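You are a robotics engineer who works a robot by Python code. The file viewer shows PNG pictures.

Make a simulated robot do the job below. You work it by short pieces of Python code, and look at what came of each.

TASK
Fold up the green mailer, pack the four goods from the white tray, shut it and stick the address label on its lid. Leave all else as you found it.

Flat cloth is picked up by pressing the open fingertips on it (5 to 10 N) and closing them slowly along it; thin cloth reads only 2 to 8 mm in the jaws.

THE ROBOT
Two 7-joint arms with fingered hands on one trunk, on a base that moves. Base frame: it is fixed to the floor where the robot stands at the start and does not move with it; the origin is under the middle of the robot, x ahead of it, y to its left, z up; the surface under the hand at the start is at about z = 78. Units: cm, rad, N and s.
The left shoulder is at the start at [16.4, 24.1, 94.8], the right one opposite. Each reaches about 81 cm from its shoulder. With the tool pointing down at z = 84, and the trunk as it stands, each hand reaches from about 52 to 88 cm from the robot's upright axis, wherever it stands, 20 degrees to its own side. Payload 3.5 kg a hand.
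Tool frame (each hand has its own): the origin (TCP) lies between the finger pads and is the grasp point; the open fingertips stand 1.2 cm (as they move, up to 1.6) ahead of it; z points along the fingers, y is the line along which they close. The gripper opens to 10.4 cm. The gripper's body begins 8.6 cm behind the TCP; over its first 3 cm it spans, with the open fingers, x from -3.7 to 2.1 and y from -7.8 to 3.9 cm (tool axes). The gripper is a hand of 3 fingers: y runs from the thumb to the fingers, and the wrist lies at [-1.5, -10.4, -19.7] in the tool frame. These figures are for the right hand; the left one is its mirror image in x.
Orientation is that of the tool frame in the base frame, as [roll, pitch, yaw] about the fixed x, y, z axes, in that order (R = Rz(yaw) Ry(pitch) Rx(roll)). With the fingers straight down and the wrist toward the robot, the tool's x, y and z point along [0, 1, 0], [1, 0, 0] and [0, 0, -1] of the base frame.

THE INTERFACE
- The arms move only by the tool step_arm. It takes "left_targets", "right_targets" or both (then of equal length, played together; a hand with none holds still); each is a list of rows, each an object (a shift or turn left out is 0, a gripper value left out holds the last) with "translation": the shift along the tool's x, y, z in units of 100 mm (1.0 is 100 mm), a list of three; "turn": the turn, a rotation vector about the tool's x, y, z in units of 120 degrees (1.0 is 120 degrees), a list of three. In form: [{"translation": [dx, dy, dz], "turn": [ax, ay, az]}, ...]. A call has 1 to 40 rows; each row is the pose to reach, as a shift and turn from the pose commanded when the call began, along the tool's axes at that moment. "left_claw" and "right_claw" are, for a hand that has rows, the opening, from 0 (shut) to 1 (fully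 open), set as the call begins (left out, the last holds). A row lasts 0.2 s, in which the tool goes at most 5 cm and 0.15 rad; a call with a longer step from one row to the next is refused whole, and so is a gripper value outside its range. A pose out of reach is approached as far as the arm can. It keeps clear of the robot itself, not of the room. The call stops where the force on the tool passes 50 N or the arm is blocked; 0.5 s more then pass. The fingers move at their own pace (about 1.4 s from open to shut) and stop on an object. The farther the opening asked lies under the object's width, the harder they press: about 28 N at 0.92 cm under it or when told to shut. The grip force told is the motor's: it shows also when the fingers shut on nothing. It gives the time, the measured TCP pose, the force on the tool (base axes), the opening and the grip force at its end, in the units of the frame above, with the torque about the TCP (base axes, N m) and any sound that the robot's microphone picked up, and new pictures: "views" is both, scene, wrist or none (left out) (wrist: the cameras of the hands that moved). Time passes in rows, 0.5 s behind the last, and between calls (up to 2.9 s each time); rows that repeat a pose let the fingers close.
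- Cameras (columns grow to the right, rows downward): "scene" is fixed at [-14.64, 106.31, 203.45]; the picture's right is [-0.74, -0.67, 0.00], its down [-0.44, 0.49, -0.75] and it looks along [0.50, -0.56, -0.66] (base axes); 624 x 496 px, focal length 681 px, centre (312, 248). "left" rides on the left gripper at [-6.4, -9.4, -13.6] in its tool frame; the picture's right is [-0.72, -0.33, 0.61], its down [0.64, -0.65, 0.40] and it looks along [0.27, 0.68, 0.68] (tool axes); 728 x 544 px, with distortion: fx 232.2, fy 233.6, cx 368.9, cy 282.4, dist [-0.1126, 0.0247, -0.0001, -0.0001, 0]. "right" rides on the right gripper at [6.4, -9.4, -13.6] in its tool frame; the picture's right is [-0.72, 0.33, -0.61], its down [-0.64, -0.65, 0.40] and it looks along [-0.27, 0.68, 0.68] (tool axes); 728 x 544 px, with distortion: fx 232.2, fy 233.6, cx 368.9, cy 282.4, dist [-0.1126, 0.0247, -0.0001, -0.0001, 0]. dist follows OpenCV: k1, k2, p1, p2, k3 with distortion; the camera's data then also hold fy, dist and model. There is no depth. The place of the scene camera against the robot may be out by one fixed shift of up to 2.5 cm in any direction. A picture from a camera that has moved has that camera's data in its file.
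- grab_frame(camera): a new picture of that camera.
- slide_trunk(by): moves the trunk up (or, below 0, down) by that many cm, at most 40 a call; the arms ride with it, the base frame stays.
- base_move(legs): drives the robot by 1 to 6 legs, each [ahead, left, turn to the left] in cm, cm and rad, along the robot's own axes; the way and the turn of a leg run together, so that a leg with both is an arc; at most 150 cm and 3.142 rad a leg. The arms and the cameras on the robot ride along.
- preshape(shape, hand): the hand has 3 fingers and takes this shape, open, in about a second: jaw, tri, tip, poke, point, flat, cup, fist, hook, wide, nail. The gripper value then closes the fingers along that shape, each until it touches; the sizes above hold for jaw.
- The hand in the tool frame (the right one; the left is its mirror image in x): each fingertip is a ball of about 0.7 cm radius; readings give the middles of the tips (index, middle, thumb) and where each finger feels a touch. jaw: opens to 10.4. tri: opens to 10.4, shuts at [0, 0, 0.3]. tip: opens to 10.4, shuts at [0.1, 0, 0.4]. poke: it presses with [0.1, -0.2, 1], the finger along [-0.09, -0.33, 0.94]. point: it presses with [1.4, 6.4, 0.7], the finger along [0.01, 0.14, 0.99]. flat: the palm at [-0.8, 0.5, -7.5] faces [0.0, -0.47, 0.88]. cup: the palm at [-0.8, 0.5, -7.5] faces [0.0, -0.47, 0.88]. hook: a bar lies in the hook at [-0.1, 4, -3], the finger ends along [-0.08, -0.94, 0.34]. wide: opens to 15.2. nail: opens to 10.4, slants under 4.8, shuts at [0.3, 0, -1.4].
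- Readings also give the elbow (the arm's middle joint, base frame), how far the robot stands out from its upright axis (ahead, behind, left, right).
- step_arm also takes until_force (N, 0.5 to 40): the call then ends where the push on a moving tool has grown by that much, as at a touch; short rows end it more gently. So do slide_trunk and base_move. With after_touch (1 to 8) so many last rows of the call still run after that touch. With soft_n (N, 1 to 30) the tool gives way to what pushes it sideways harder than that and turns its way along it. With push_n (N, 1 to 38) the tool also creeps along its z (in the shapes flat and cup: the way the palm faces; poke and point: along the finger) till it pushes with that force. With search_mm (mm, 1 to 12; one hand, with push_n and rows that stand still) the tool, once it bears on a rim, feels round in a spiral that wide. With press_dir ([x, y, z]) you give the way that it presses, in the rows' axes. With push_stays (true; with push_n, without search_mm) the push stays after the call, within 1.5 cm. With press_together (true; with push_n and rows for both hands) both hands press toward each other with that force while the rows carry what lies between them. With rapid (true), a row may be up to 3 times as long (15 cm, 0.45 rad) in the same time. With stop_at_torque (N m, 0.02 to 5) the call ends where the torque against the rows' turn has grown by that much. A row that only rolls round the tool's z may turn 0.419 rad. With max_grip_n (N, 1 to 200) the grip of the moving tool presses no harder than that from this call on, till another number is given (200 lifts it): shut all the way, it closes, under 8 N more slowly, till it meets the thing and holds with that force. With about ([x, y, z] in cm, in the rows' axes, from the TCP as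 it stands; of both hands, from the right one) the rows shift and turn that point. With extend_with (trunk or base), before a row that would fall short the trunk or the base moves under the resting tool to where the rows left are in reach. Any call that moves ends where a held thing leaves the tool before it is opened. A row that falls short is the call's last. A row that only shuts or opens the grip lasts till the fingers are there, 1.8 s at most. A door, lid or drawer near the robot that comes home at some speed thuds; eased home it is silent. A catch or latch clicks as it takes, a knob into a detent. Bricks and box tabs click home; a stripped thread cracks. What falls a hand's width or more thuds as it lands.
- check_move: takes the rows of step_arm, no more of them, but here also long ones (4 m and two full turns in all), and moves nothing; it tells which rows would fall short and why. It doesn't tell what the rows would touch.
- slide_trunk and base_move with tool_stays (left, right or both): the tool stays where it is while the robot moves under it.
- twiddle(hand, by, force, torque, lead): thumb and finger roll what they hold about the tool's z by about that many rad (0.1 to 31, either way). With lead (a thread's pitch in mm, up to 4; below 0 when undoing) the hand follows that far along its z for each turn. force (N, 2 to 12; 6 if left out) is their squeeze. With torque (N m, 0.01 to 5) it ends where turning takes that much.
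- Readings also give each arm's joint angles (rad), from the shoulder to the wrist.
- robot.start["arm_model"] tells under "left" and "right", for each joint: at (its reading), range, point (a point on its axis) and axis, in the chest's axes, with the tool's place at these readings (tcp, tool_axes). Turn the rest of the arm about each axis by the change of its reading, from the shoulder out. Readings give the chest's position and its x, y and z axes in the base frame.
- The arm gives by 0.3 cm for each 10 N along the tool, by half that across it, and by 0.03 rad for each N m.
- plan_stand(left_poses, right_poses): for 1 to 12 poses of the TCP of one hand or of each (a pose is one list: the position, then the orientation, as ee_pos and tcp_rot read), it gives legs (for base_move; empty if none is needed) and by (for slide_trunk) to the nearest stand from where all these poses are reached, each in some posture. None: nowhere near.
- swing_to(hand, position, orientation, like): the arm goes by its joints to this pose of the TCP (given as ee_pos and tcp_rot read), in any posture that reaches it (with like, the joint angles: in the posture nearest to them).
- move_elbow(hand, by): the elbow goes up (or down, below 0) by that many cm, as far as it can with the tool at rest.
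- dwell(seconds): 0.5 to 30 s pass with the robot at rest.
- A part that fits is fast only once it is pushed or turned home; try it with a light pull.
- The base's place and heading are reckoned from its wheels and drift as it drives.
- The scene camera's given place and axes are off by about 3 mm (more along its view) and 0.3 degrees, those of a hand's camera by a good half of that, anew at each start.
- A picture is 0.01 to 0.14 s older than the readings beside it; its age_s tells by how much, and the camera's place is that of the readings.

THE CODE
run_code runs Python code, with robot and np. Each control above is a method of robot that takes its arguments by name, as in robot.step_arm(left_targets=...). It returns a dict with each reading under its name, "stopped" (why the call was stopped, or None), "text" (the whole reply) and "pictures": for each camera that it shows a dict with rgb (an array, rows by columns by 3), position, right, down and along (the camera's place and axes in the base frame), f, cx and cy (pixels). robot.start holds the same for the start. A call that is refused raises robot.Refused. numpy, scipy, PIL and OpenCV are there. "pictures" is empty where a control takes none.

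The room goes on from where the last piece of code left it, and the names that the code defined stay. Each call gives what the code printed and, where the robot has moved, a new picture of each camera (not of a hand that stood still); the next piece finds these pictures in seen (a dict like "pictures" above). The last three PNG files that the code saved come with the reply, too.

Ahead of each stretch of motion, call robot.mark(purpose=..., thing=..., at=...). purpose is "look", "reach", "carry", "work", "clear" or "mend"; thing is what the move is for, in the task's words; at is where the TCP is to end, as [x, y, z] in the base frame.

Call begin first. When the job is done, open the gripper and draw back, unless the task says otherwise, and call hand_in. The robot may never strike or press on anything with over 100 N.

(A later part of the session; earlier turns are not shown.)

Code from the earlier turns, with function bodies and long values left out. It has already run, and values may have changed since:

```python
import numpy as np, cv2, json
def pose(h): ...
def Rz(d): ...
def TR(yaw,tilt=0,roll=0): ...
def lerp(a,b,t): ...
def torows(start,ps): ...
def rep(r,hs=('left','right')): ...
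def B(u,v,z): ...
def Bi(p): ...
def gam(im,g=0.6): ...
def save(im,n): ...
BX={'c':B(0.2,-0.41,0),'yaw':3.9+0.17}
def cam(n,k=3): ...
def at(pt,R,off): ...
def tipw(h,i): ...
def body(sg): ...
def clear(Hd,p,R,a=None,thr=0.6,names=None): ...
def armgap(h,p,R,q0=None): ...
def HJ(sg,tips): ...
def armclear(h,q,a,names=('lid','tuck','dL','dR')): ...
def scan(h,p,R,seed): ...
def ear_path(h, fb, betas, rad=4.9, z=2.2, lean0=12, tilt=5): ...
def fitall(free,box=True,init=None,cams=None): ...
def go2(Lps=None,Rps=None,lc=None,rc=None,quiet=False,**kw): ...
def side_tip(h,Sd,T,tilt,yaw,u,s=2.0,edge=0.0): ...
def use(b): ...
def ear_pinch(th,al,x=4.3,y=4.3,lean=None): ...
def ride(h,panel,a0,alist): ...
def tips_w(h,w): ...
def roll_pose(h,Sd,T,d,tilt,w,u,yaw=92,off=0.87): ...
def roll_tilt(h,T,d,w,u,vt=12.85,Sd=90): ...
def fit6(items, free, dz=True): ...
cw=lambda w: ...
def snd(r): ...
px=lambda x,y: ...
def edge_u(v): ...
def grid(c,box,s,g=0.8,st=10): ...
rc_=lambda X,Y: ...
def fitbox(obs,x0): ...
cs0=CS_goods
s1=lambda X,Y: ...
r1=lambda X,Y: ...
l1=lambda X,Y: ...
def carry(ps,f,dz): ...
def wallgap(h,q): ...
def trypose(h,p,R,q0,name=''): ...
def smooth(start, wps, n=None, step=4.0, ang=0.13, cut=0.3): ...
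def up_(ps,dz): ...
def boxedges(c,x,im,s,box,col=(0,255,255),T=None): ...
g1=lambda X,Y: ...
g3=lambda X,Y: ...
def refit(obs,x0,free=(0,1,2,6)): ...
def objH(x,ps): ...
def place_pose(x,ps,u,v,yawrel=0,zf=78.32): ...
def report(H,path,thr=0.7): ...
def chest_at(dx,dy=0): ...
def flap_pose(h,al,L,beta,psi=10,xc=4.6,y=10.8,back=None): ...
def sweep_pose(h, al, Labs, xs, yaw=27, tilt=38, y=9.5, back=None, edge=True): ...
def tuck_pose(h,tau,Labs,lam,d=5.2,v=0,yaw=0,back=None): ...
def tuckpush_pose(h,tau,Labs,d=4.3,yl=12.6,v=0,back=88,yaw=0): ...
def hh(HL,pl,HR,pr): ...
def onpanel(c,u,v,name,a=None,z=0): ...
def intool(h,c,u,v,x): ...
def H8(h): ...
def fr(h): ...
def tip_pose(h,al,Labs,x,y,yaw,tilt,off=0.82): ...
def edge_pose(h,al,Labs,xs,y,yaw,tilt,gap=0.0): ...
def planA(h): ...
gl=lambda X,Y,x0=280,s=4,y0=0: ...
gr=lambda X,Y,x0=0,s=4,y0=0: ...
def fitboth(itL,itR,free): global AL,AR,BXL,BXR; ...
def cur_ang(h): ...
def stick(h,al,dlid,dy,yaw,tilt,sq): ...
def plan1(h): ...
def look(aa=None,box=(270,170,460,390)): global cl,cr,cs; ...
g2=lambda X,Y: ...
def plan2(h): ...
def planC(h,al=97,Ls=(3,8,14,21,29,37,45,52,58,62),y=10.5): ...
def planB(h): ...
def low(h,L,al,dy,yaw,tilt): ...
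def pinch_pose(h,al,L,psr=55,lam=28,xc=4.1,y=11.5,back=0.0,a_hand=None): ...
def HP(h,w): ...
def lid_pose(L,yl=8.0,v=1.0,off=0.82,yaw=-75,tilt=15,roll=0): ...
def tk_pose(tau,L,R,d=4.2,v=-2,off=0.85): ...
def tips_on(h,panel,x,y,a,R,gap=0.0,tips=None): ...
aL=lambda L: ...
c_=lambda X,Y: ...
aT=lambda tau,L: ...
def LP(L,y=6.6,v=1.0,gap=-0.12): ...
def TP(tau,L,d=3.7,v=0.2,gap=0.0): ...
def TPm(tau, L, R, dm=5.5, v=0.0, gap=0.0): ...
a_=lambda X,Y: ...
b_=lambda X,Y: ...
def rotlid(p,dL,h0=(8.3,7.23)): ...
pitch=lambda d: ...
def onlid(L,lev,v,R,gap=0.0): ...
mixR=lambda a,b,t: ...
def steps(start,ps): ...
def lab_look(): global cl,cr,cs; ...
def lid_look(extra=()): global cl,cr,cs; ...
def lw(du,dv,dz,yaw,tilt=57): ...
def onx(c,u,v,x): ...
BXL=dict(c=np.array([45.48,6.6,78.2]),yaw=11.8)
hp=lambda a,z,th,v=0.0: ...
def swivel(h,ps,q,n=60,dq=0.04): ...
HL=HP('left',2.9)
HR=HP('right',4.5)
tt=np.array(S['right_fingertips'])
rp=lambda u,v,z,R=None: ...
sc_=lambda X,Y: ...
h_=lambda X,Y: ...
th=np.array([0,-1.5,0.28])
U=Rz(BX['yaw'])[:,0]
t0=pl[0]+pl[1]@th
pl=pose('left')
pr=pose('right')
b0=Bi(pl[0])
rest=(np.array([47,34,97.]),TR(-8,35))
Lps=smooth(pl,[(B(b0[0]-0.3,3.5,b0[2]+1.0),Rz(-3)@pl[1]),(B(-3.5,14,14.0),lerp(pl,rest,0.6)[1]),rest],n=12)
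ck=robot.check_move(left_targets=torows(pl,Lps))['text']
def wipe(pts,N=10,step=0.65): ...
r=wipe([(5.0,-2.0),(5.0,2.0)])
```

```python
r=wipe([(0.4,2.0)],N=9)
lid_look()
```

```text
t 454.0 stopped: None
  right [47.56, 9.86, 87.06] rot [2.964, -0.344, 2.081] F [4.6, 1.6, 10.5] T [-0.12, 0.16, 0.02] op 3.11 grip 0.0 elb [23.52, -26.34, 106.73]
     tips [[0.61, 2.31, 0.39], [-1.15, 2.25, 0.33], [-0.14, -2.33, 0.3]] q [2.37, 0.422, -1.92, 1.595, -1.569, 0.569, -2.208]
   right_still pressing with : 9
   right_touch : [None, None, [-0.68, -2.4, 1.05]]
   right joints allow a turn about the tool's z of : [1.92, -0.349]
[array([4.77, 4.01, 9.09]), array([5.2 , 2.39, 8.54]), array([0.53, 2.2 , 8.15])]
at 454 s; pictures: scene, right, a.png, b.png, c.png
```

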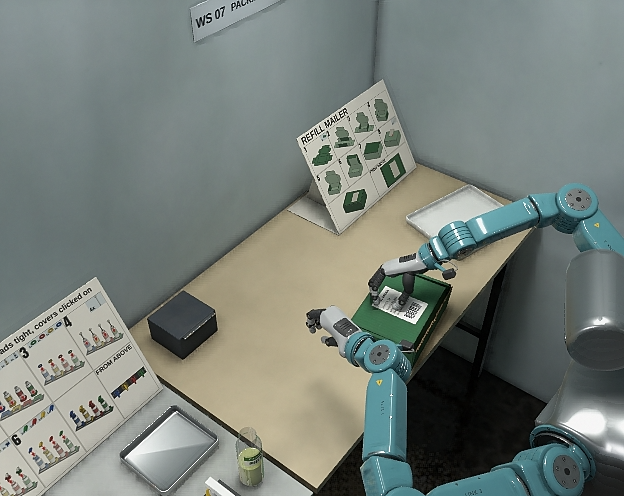

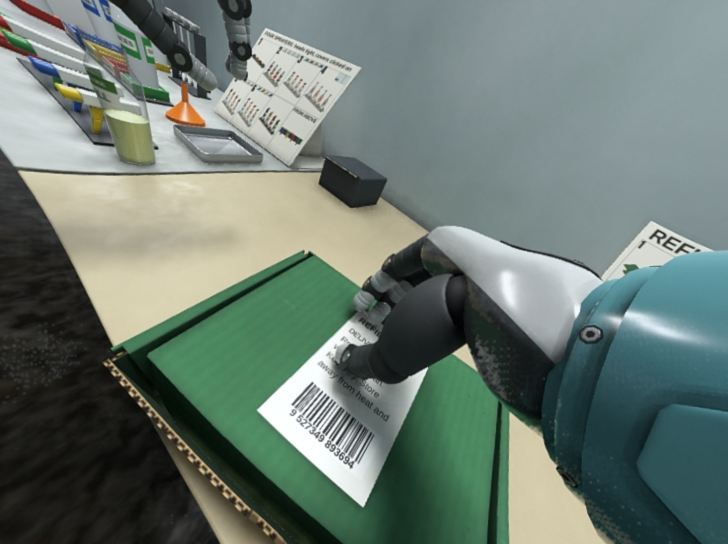

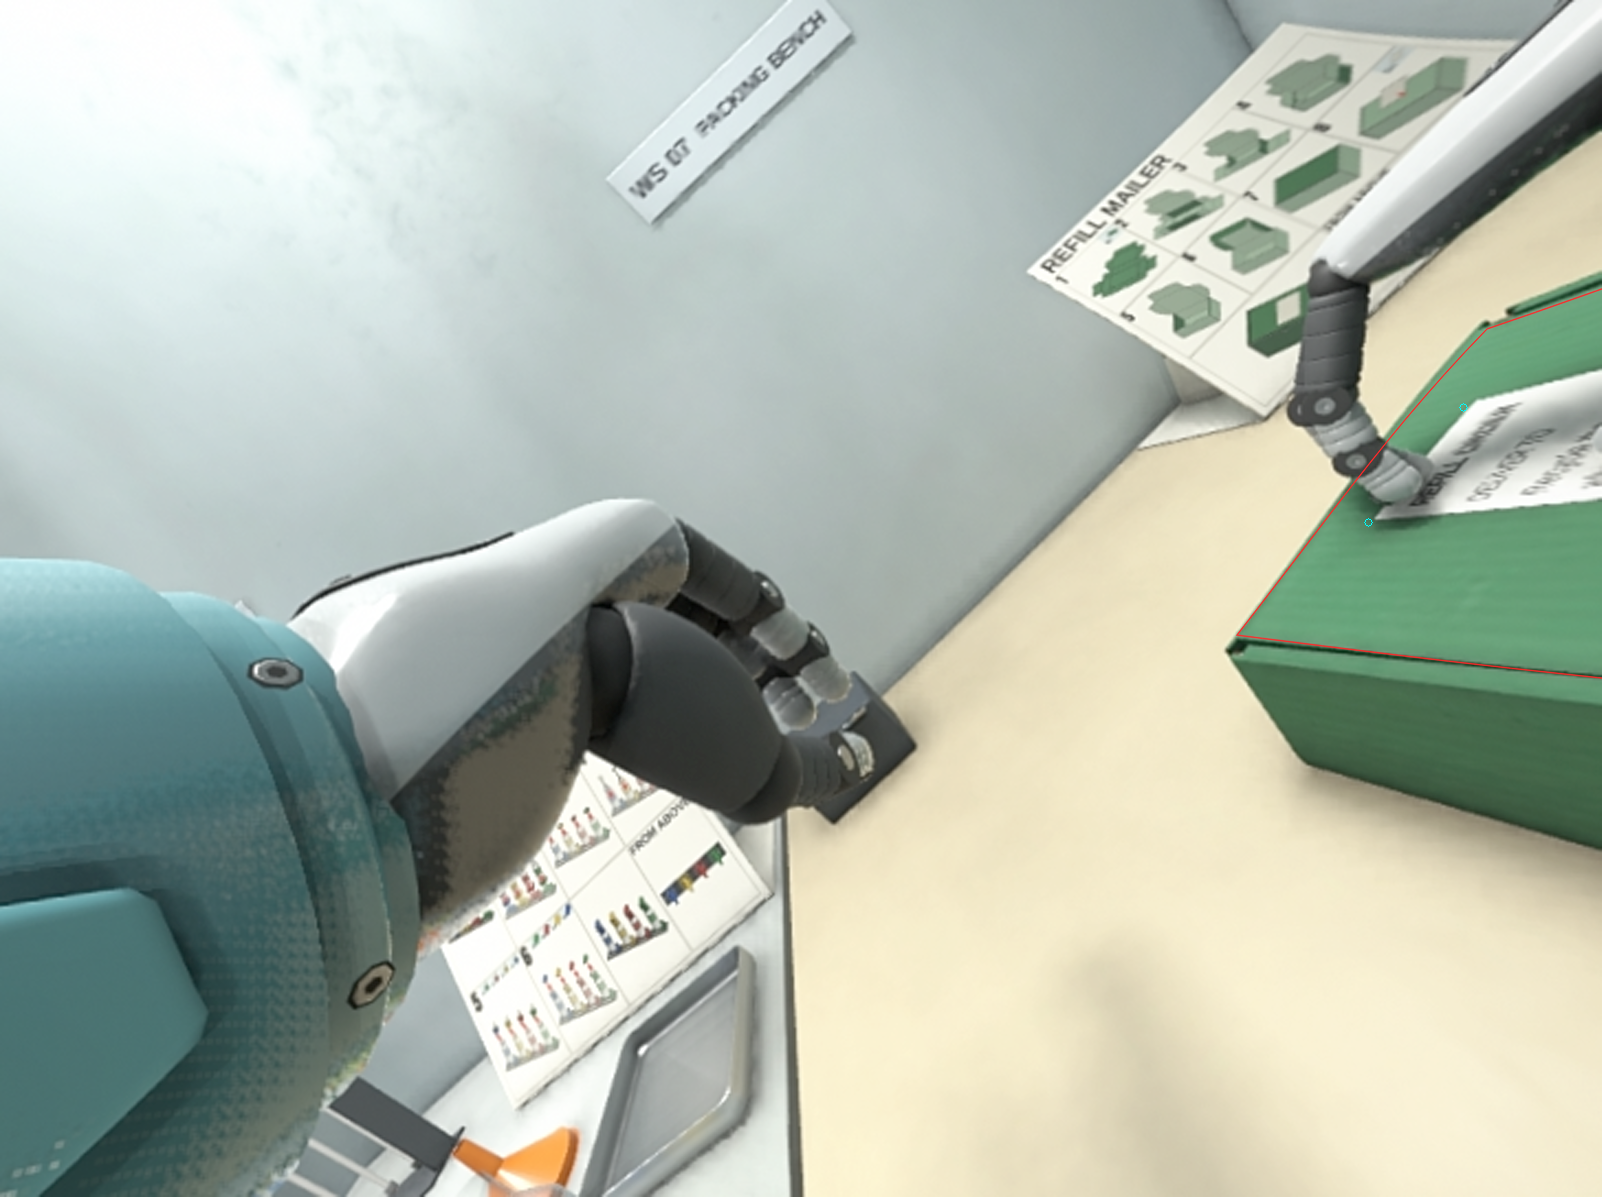

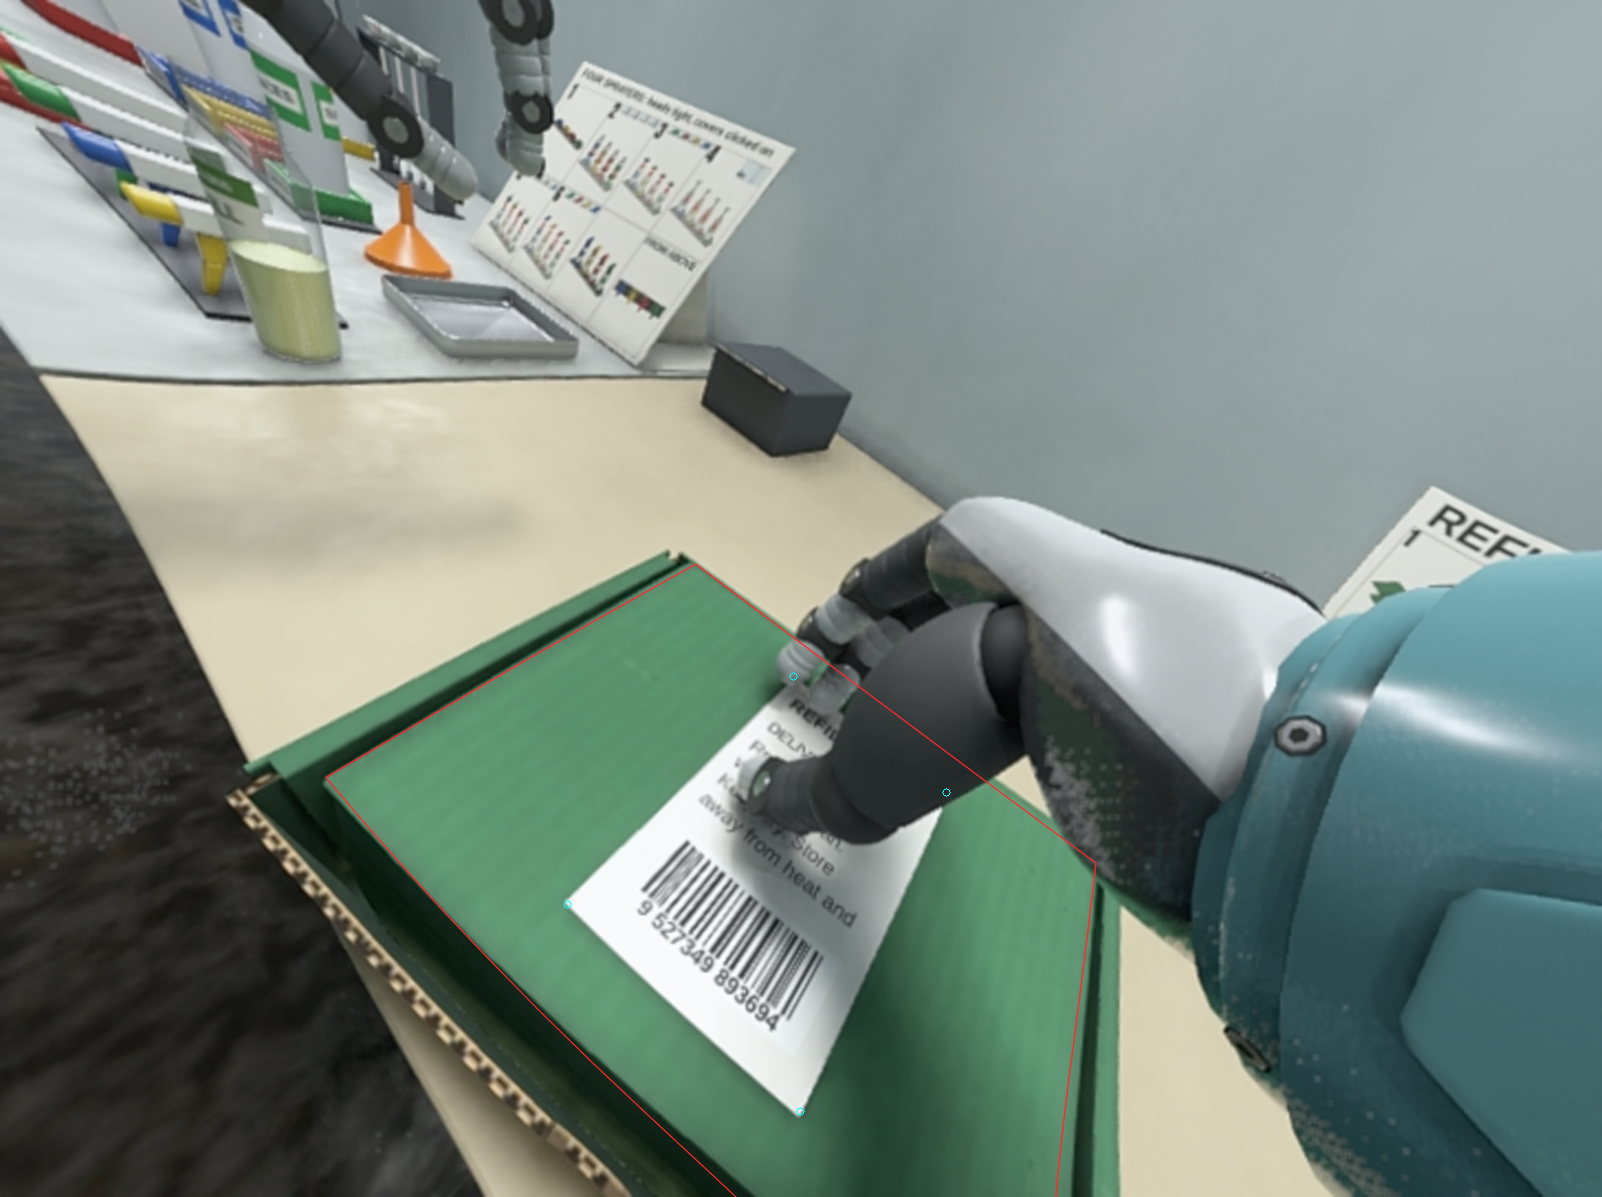

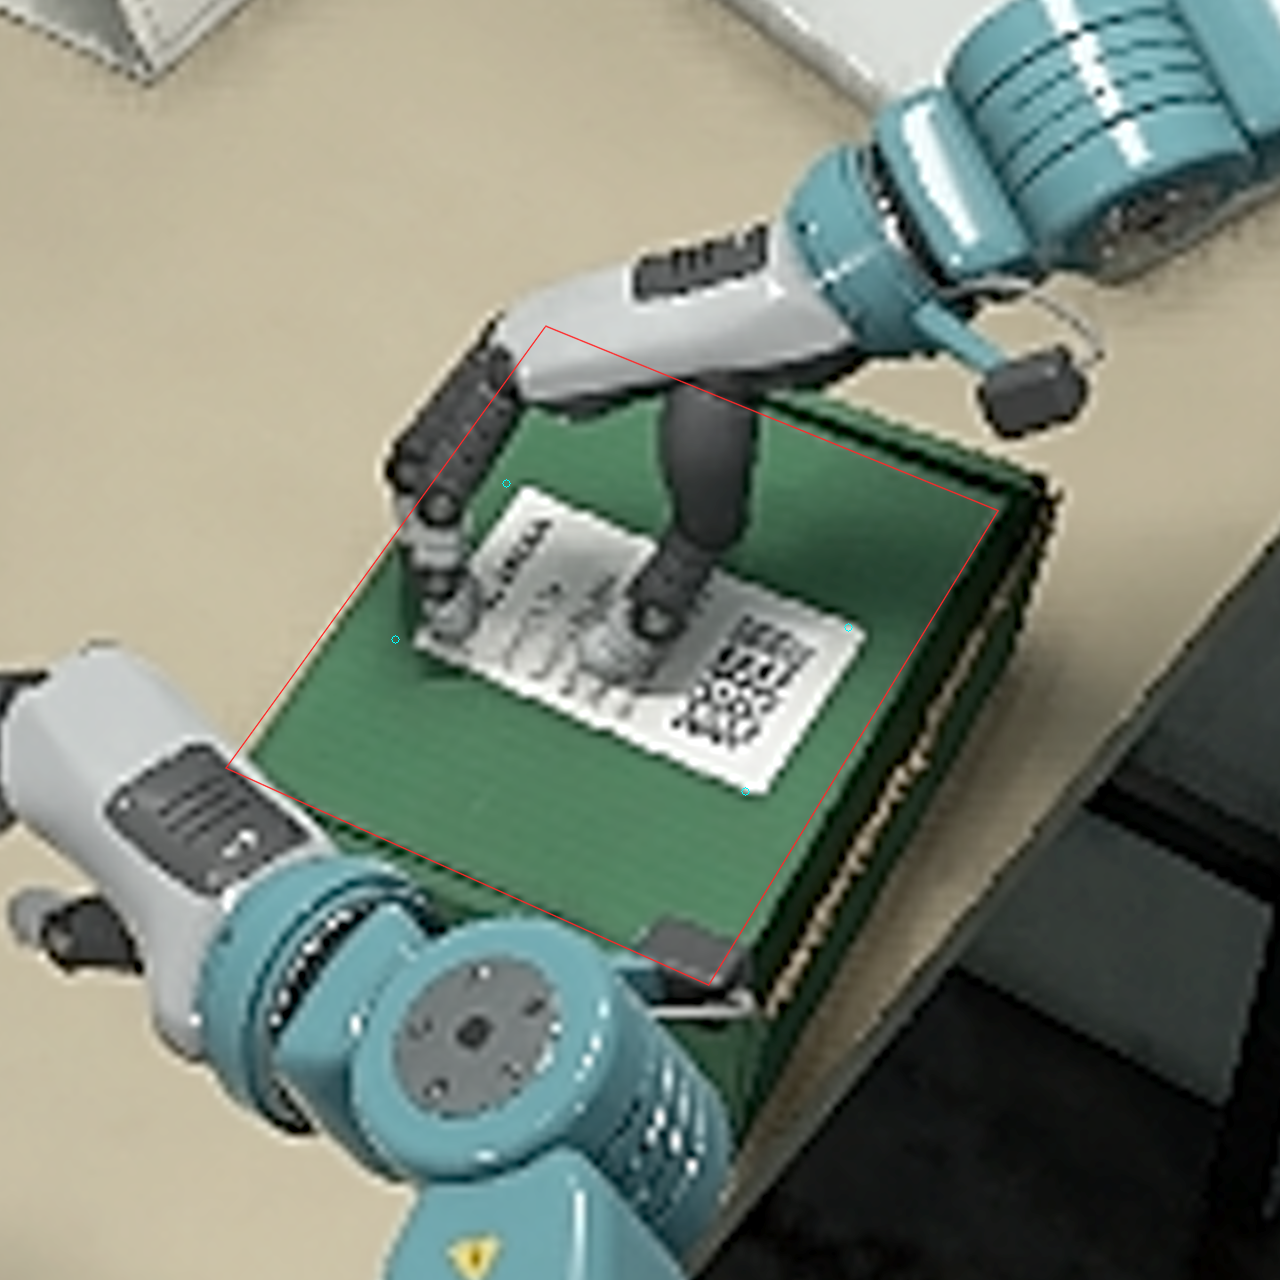

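```python
r=wipe([(-4.2,2.0),(-4.2,-2.0),(0.6,-1.9)],N=9,step=0.55)
lid_look()
```

```text
t 459.2 stopped: None
  right [48.22, 5.47, 86.95] rot [2.97, -0.346, 2.079] F [-2.5, -2.8, 7.7] T [-0.12, 0.2, 0.03] op 2.96 grip 0.0 elb [22.7, -29.32, 106.0]
     tips [[0.61, 2.31, 0.39], [-1.15, 2.25, 0.33], [-0.11, -2.18, 0.35]] q [2.344, 0.531, -1.89, 1.604, -1.491, 0.599, -2.365]
   right_still pressing with : 9
   right_touch : [None, None, [-0.63, -2.41, 1.15]]
   right joints allow a turn about the tool's z of : [2.094, -0.349]
[array([ 4.52, -0.42,  8.97]), array([ 4.95, -2.04,  8.42]), array([ 0.42, -2.15,  8.04])]
at 459 s; pictures: scene, right, a.png, b.png, c.png
```

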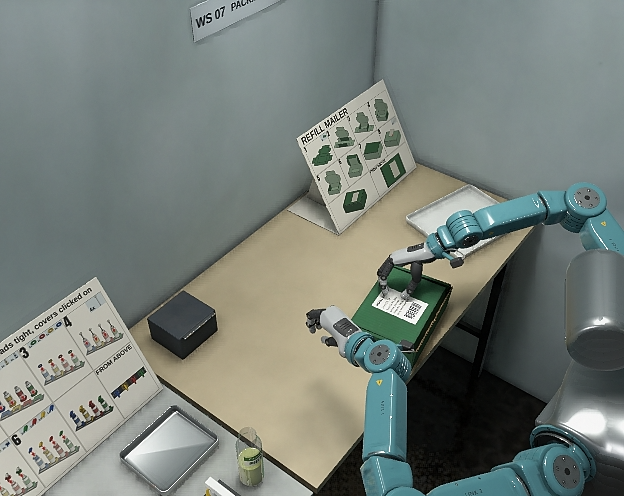

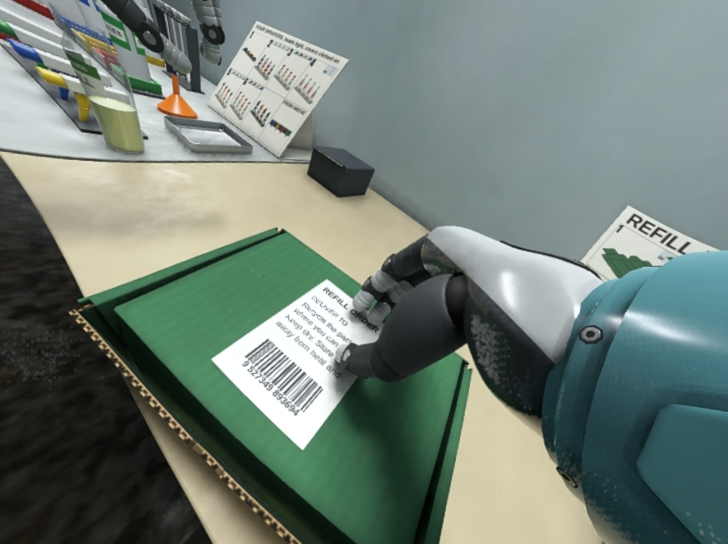

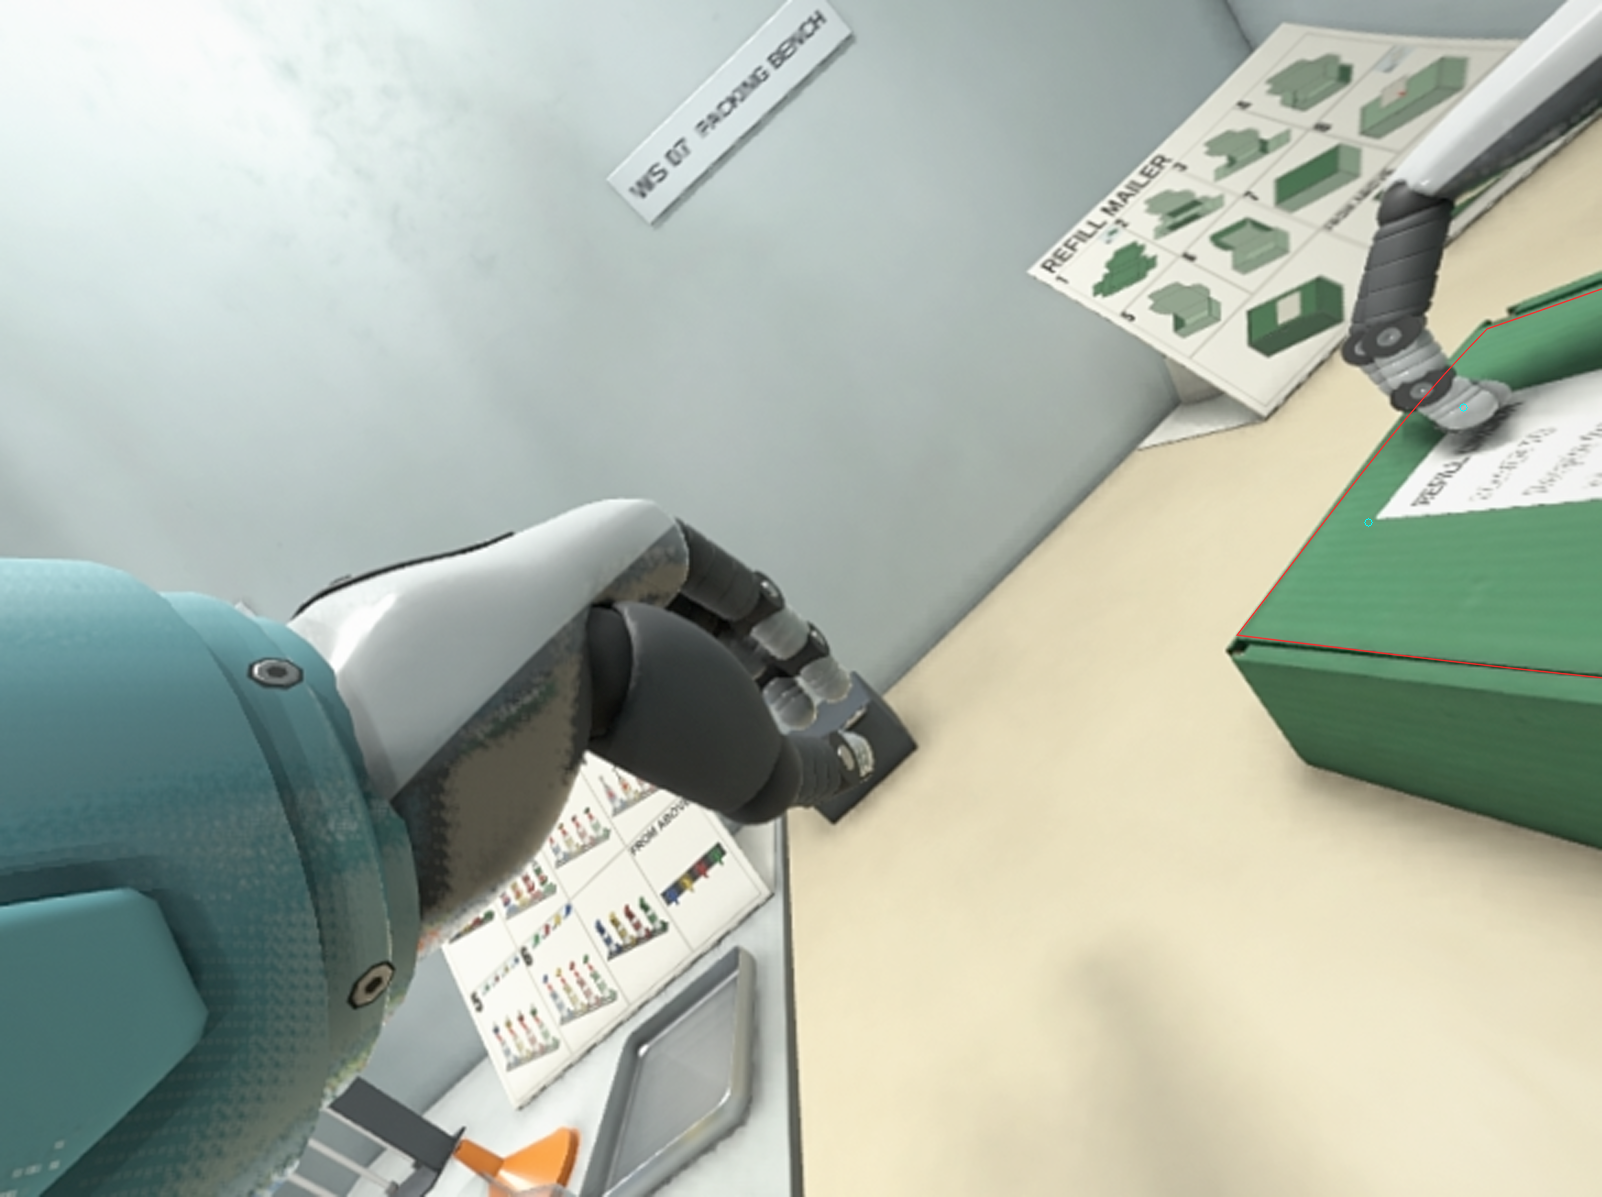

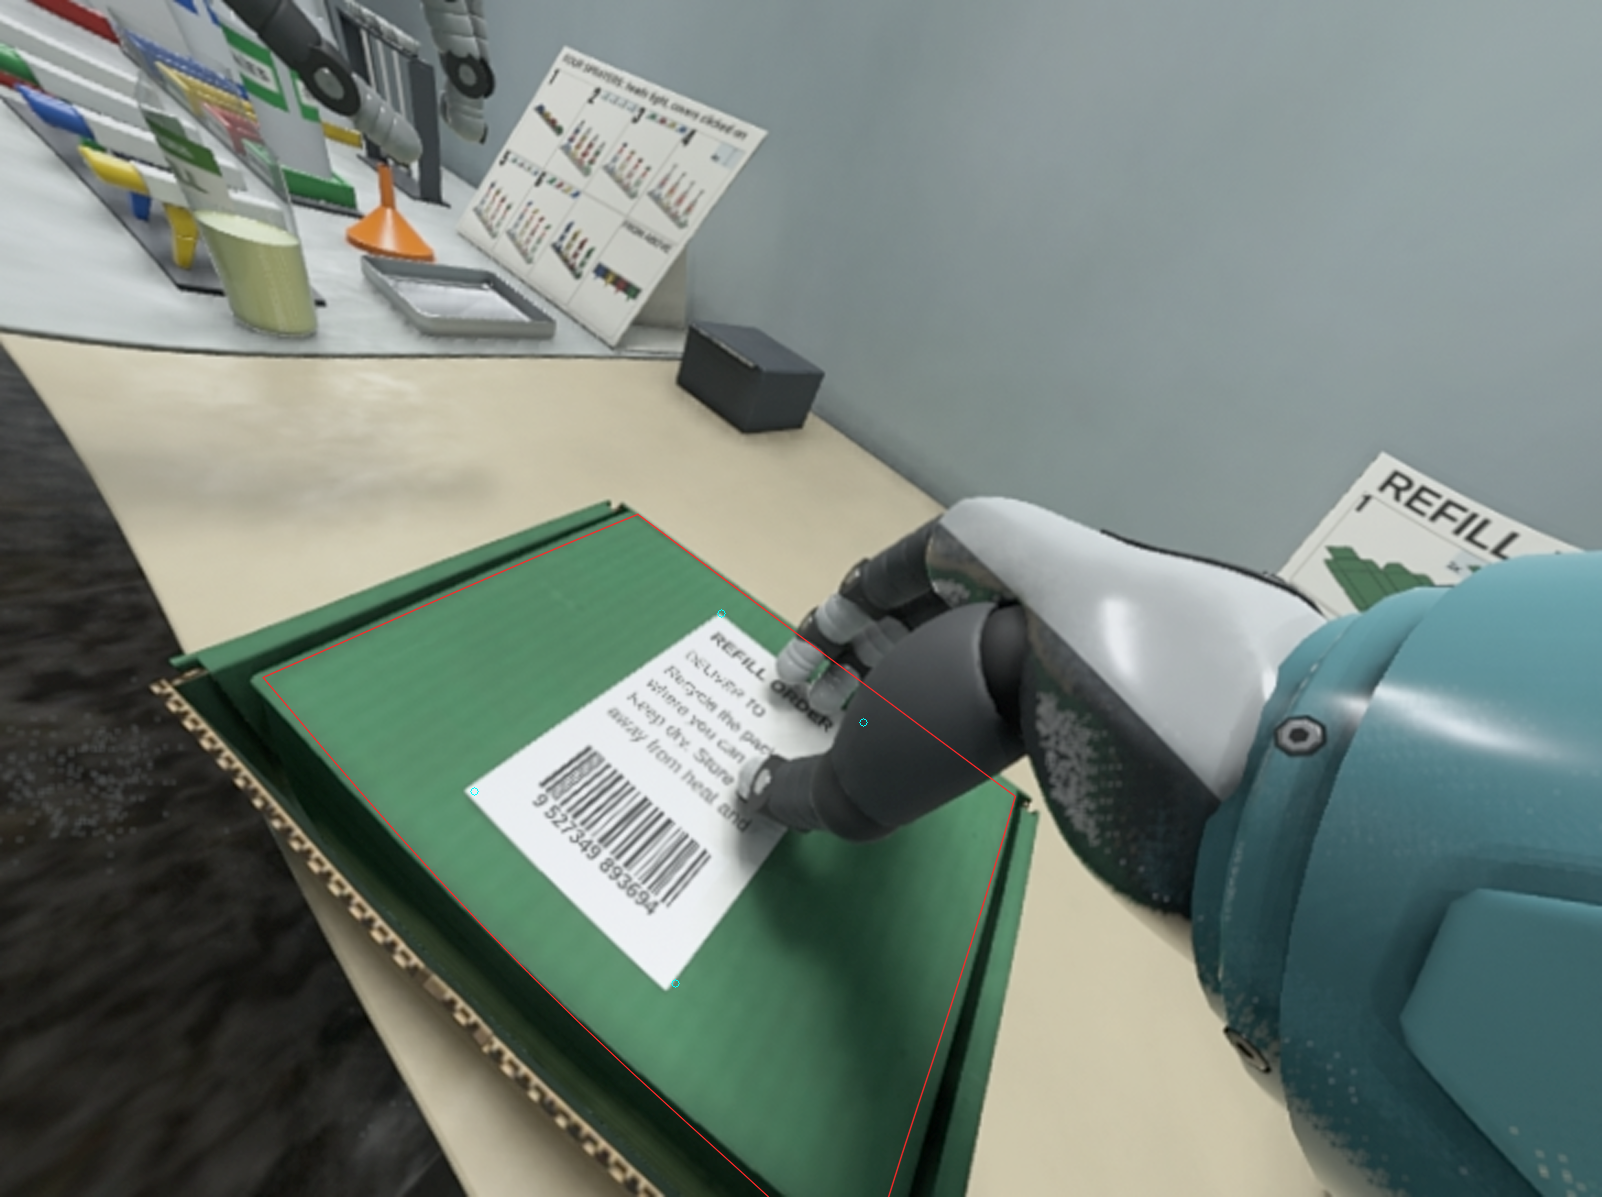

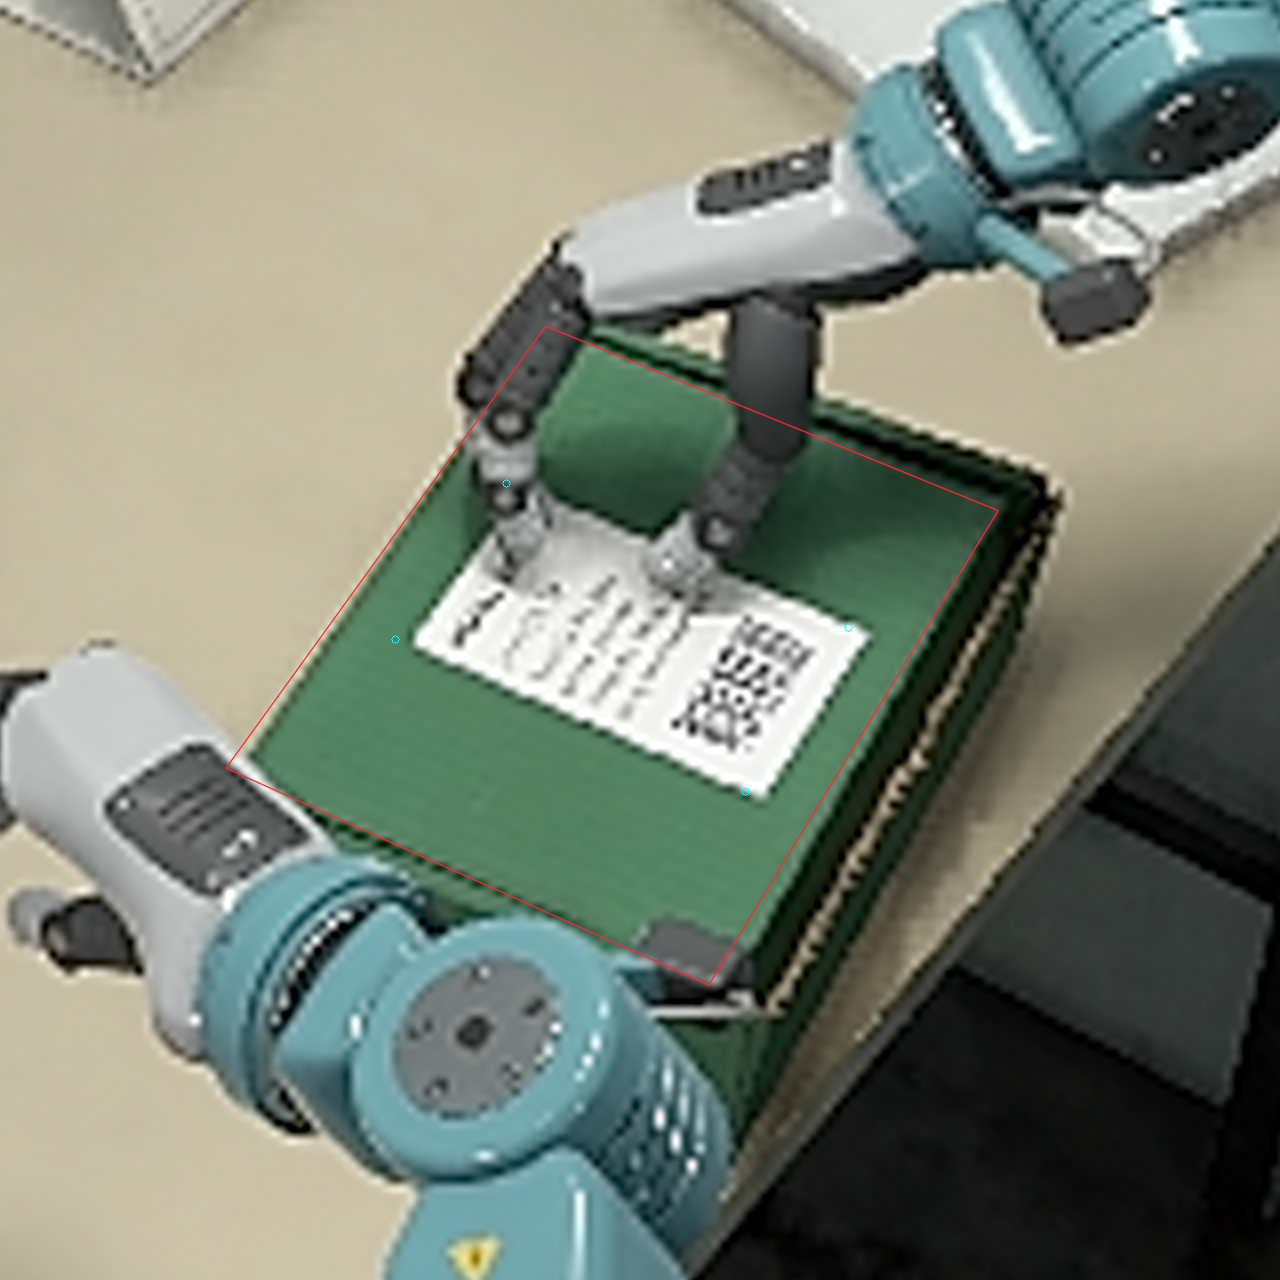

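```python
pr=pose('right');pl=pose('left');restR=(np.array([46,-21,99.]),TR(10,15,5))
a=[up_(pr,z) for z in (0.6,1.8,3.4)]
b=smooth(a[-1],[(pr[0]+[-0.5,-6,9.5],lerp(pr,restR,0.3)[1]),restR],n=10)
ck=robot.check_move(right_targets=torows(pr,a+b))['text'];print(ck[:100],steps(pr,a+b),[c for c in [clear(HP('right',11.8),*q,thr=1.5) for q in b] if c]);assert ck.startswith('every row')
robot.mark(purpose='clear',thing='address label',at=restR[0].tolist())
r=go2(None,a,quiet=True)
r=go2([pl]*len(b),b,lc=1.0,rc=1.0)
cl=cam('left');cr=cam('right');cs=cam('scene')
save(grid(cs,(330,245,470,385),8,g=0.75),'c.png')
save(gam(cv2.resize(cr['rgb'],None,fx=2,fy=2,interpolation=cv2.INTER_CUBIC),0.75),'b.png')
s0=cs0['rgb'];save(np.hstack([cv2.resize(x,None,fx=1.5,fy=1.5,interpolation=cv2.INTER_CUBIC) for x in(s0,cs['rgb'])]),'a.png')
```

```text
every row is in reach
right fingertips at the last pose, as now bent (base frame): [[48.3, -19.8, 98 (np.float64(3.44), 0.054) []
t 463.3 stopped: None
  left [47.16, 34.13, 97.08] rot [2.529, -0.003, 1.429] F [-0.1, -0.2, -0.5] T [-0.01, -0.03, 0.01] op 10.4 grip 0.0 elb [9.26, 59.02, 102.97]
     tips [[-0.56, 5.82, 0.25], [1.05, 5.98, 0.43], [0.04, -6.07, 0.19]] q [2.55, 1.203, -1.841, 2.142, 0.84, -0.897, 1.133]
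  right [46.02, -20.92, 99.0] rot [2.878, -0.082, 1.765] F [-0.5, 0.8, -0.4] T [0.0, 0.04, -0.01] op 9.78 grip 0.1 elb [10.12, -41.78, 105.69]
     tips [[0.63, 5.8, 0.25], [-1.08, 5.88, 0.37], [0.02, -5.97, 0.06]] q [2.634, 1.093, -1.787, 1.782, -1.597, 1.052, -2.538]
   left joints allow a turn about the tool's z of : [0.524, -2.094]
   right joints allow a turn about the tool's z of : [2.618, -0.175]
at 466 s; pictures: scene, right, left, c.png, b.png, a.png
```

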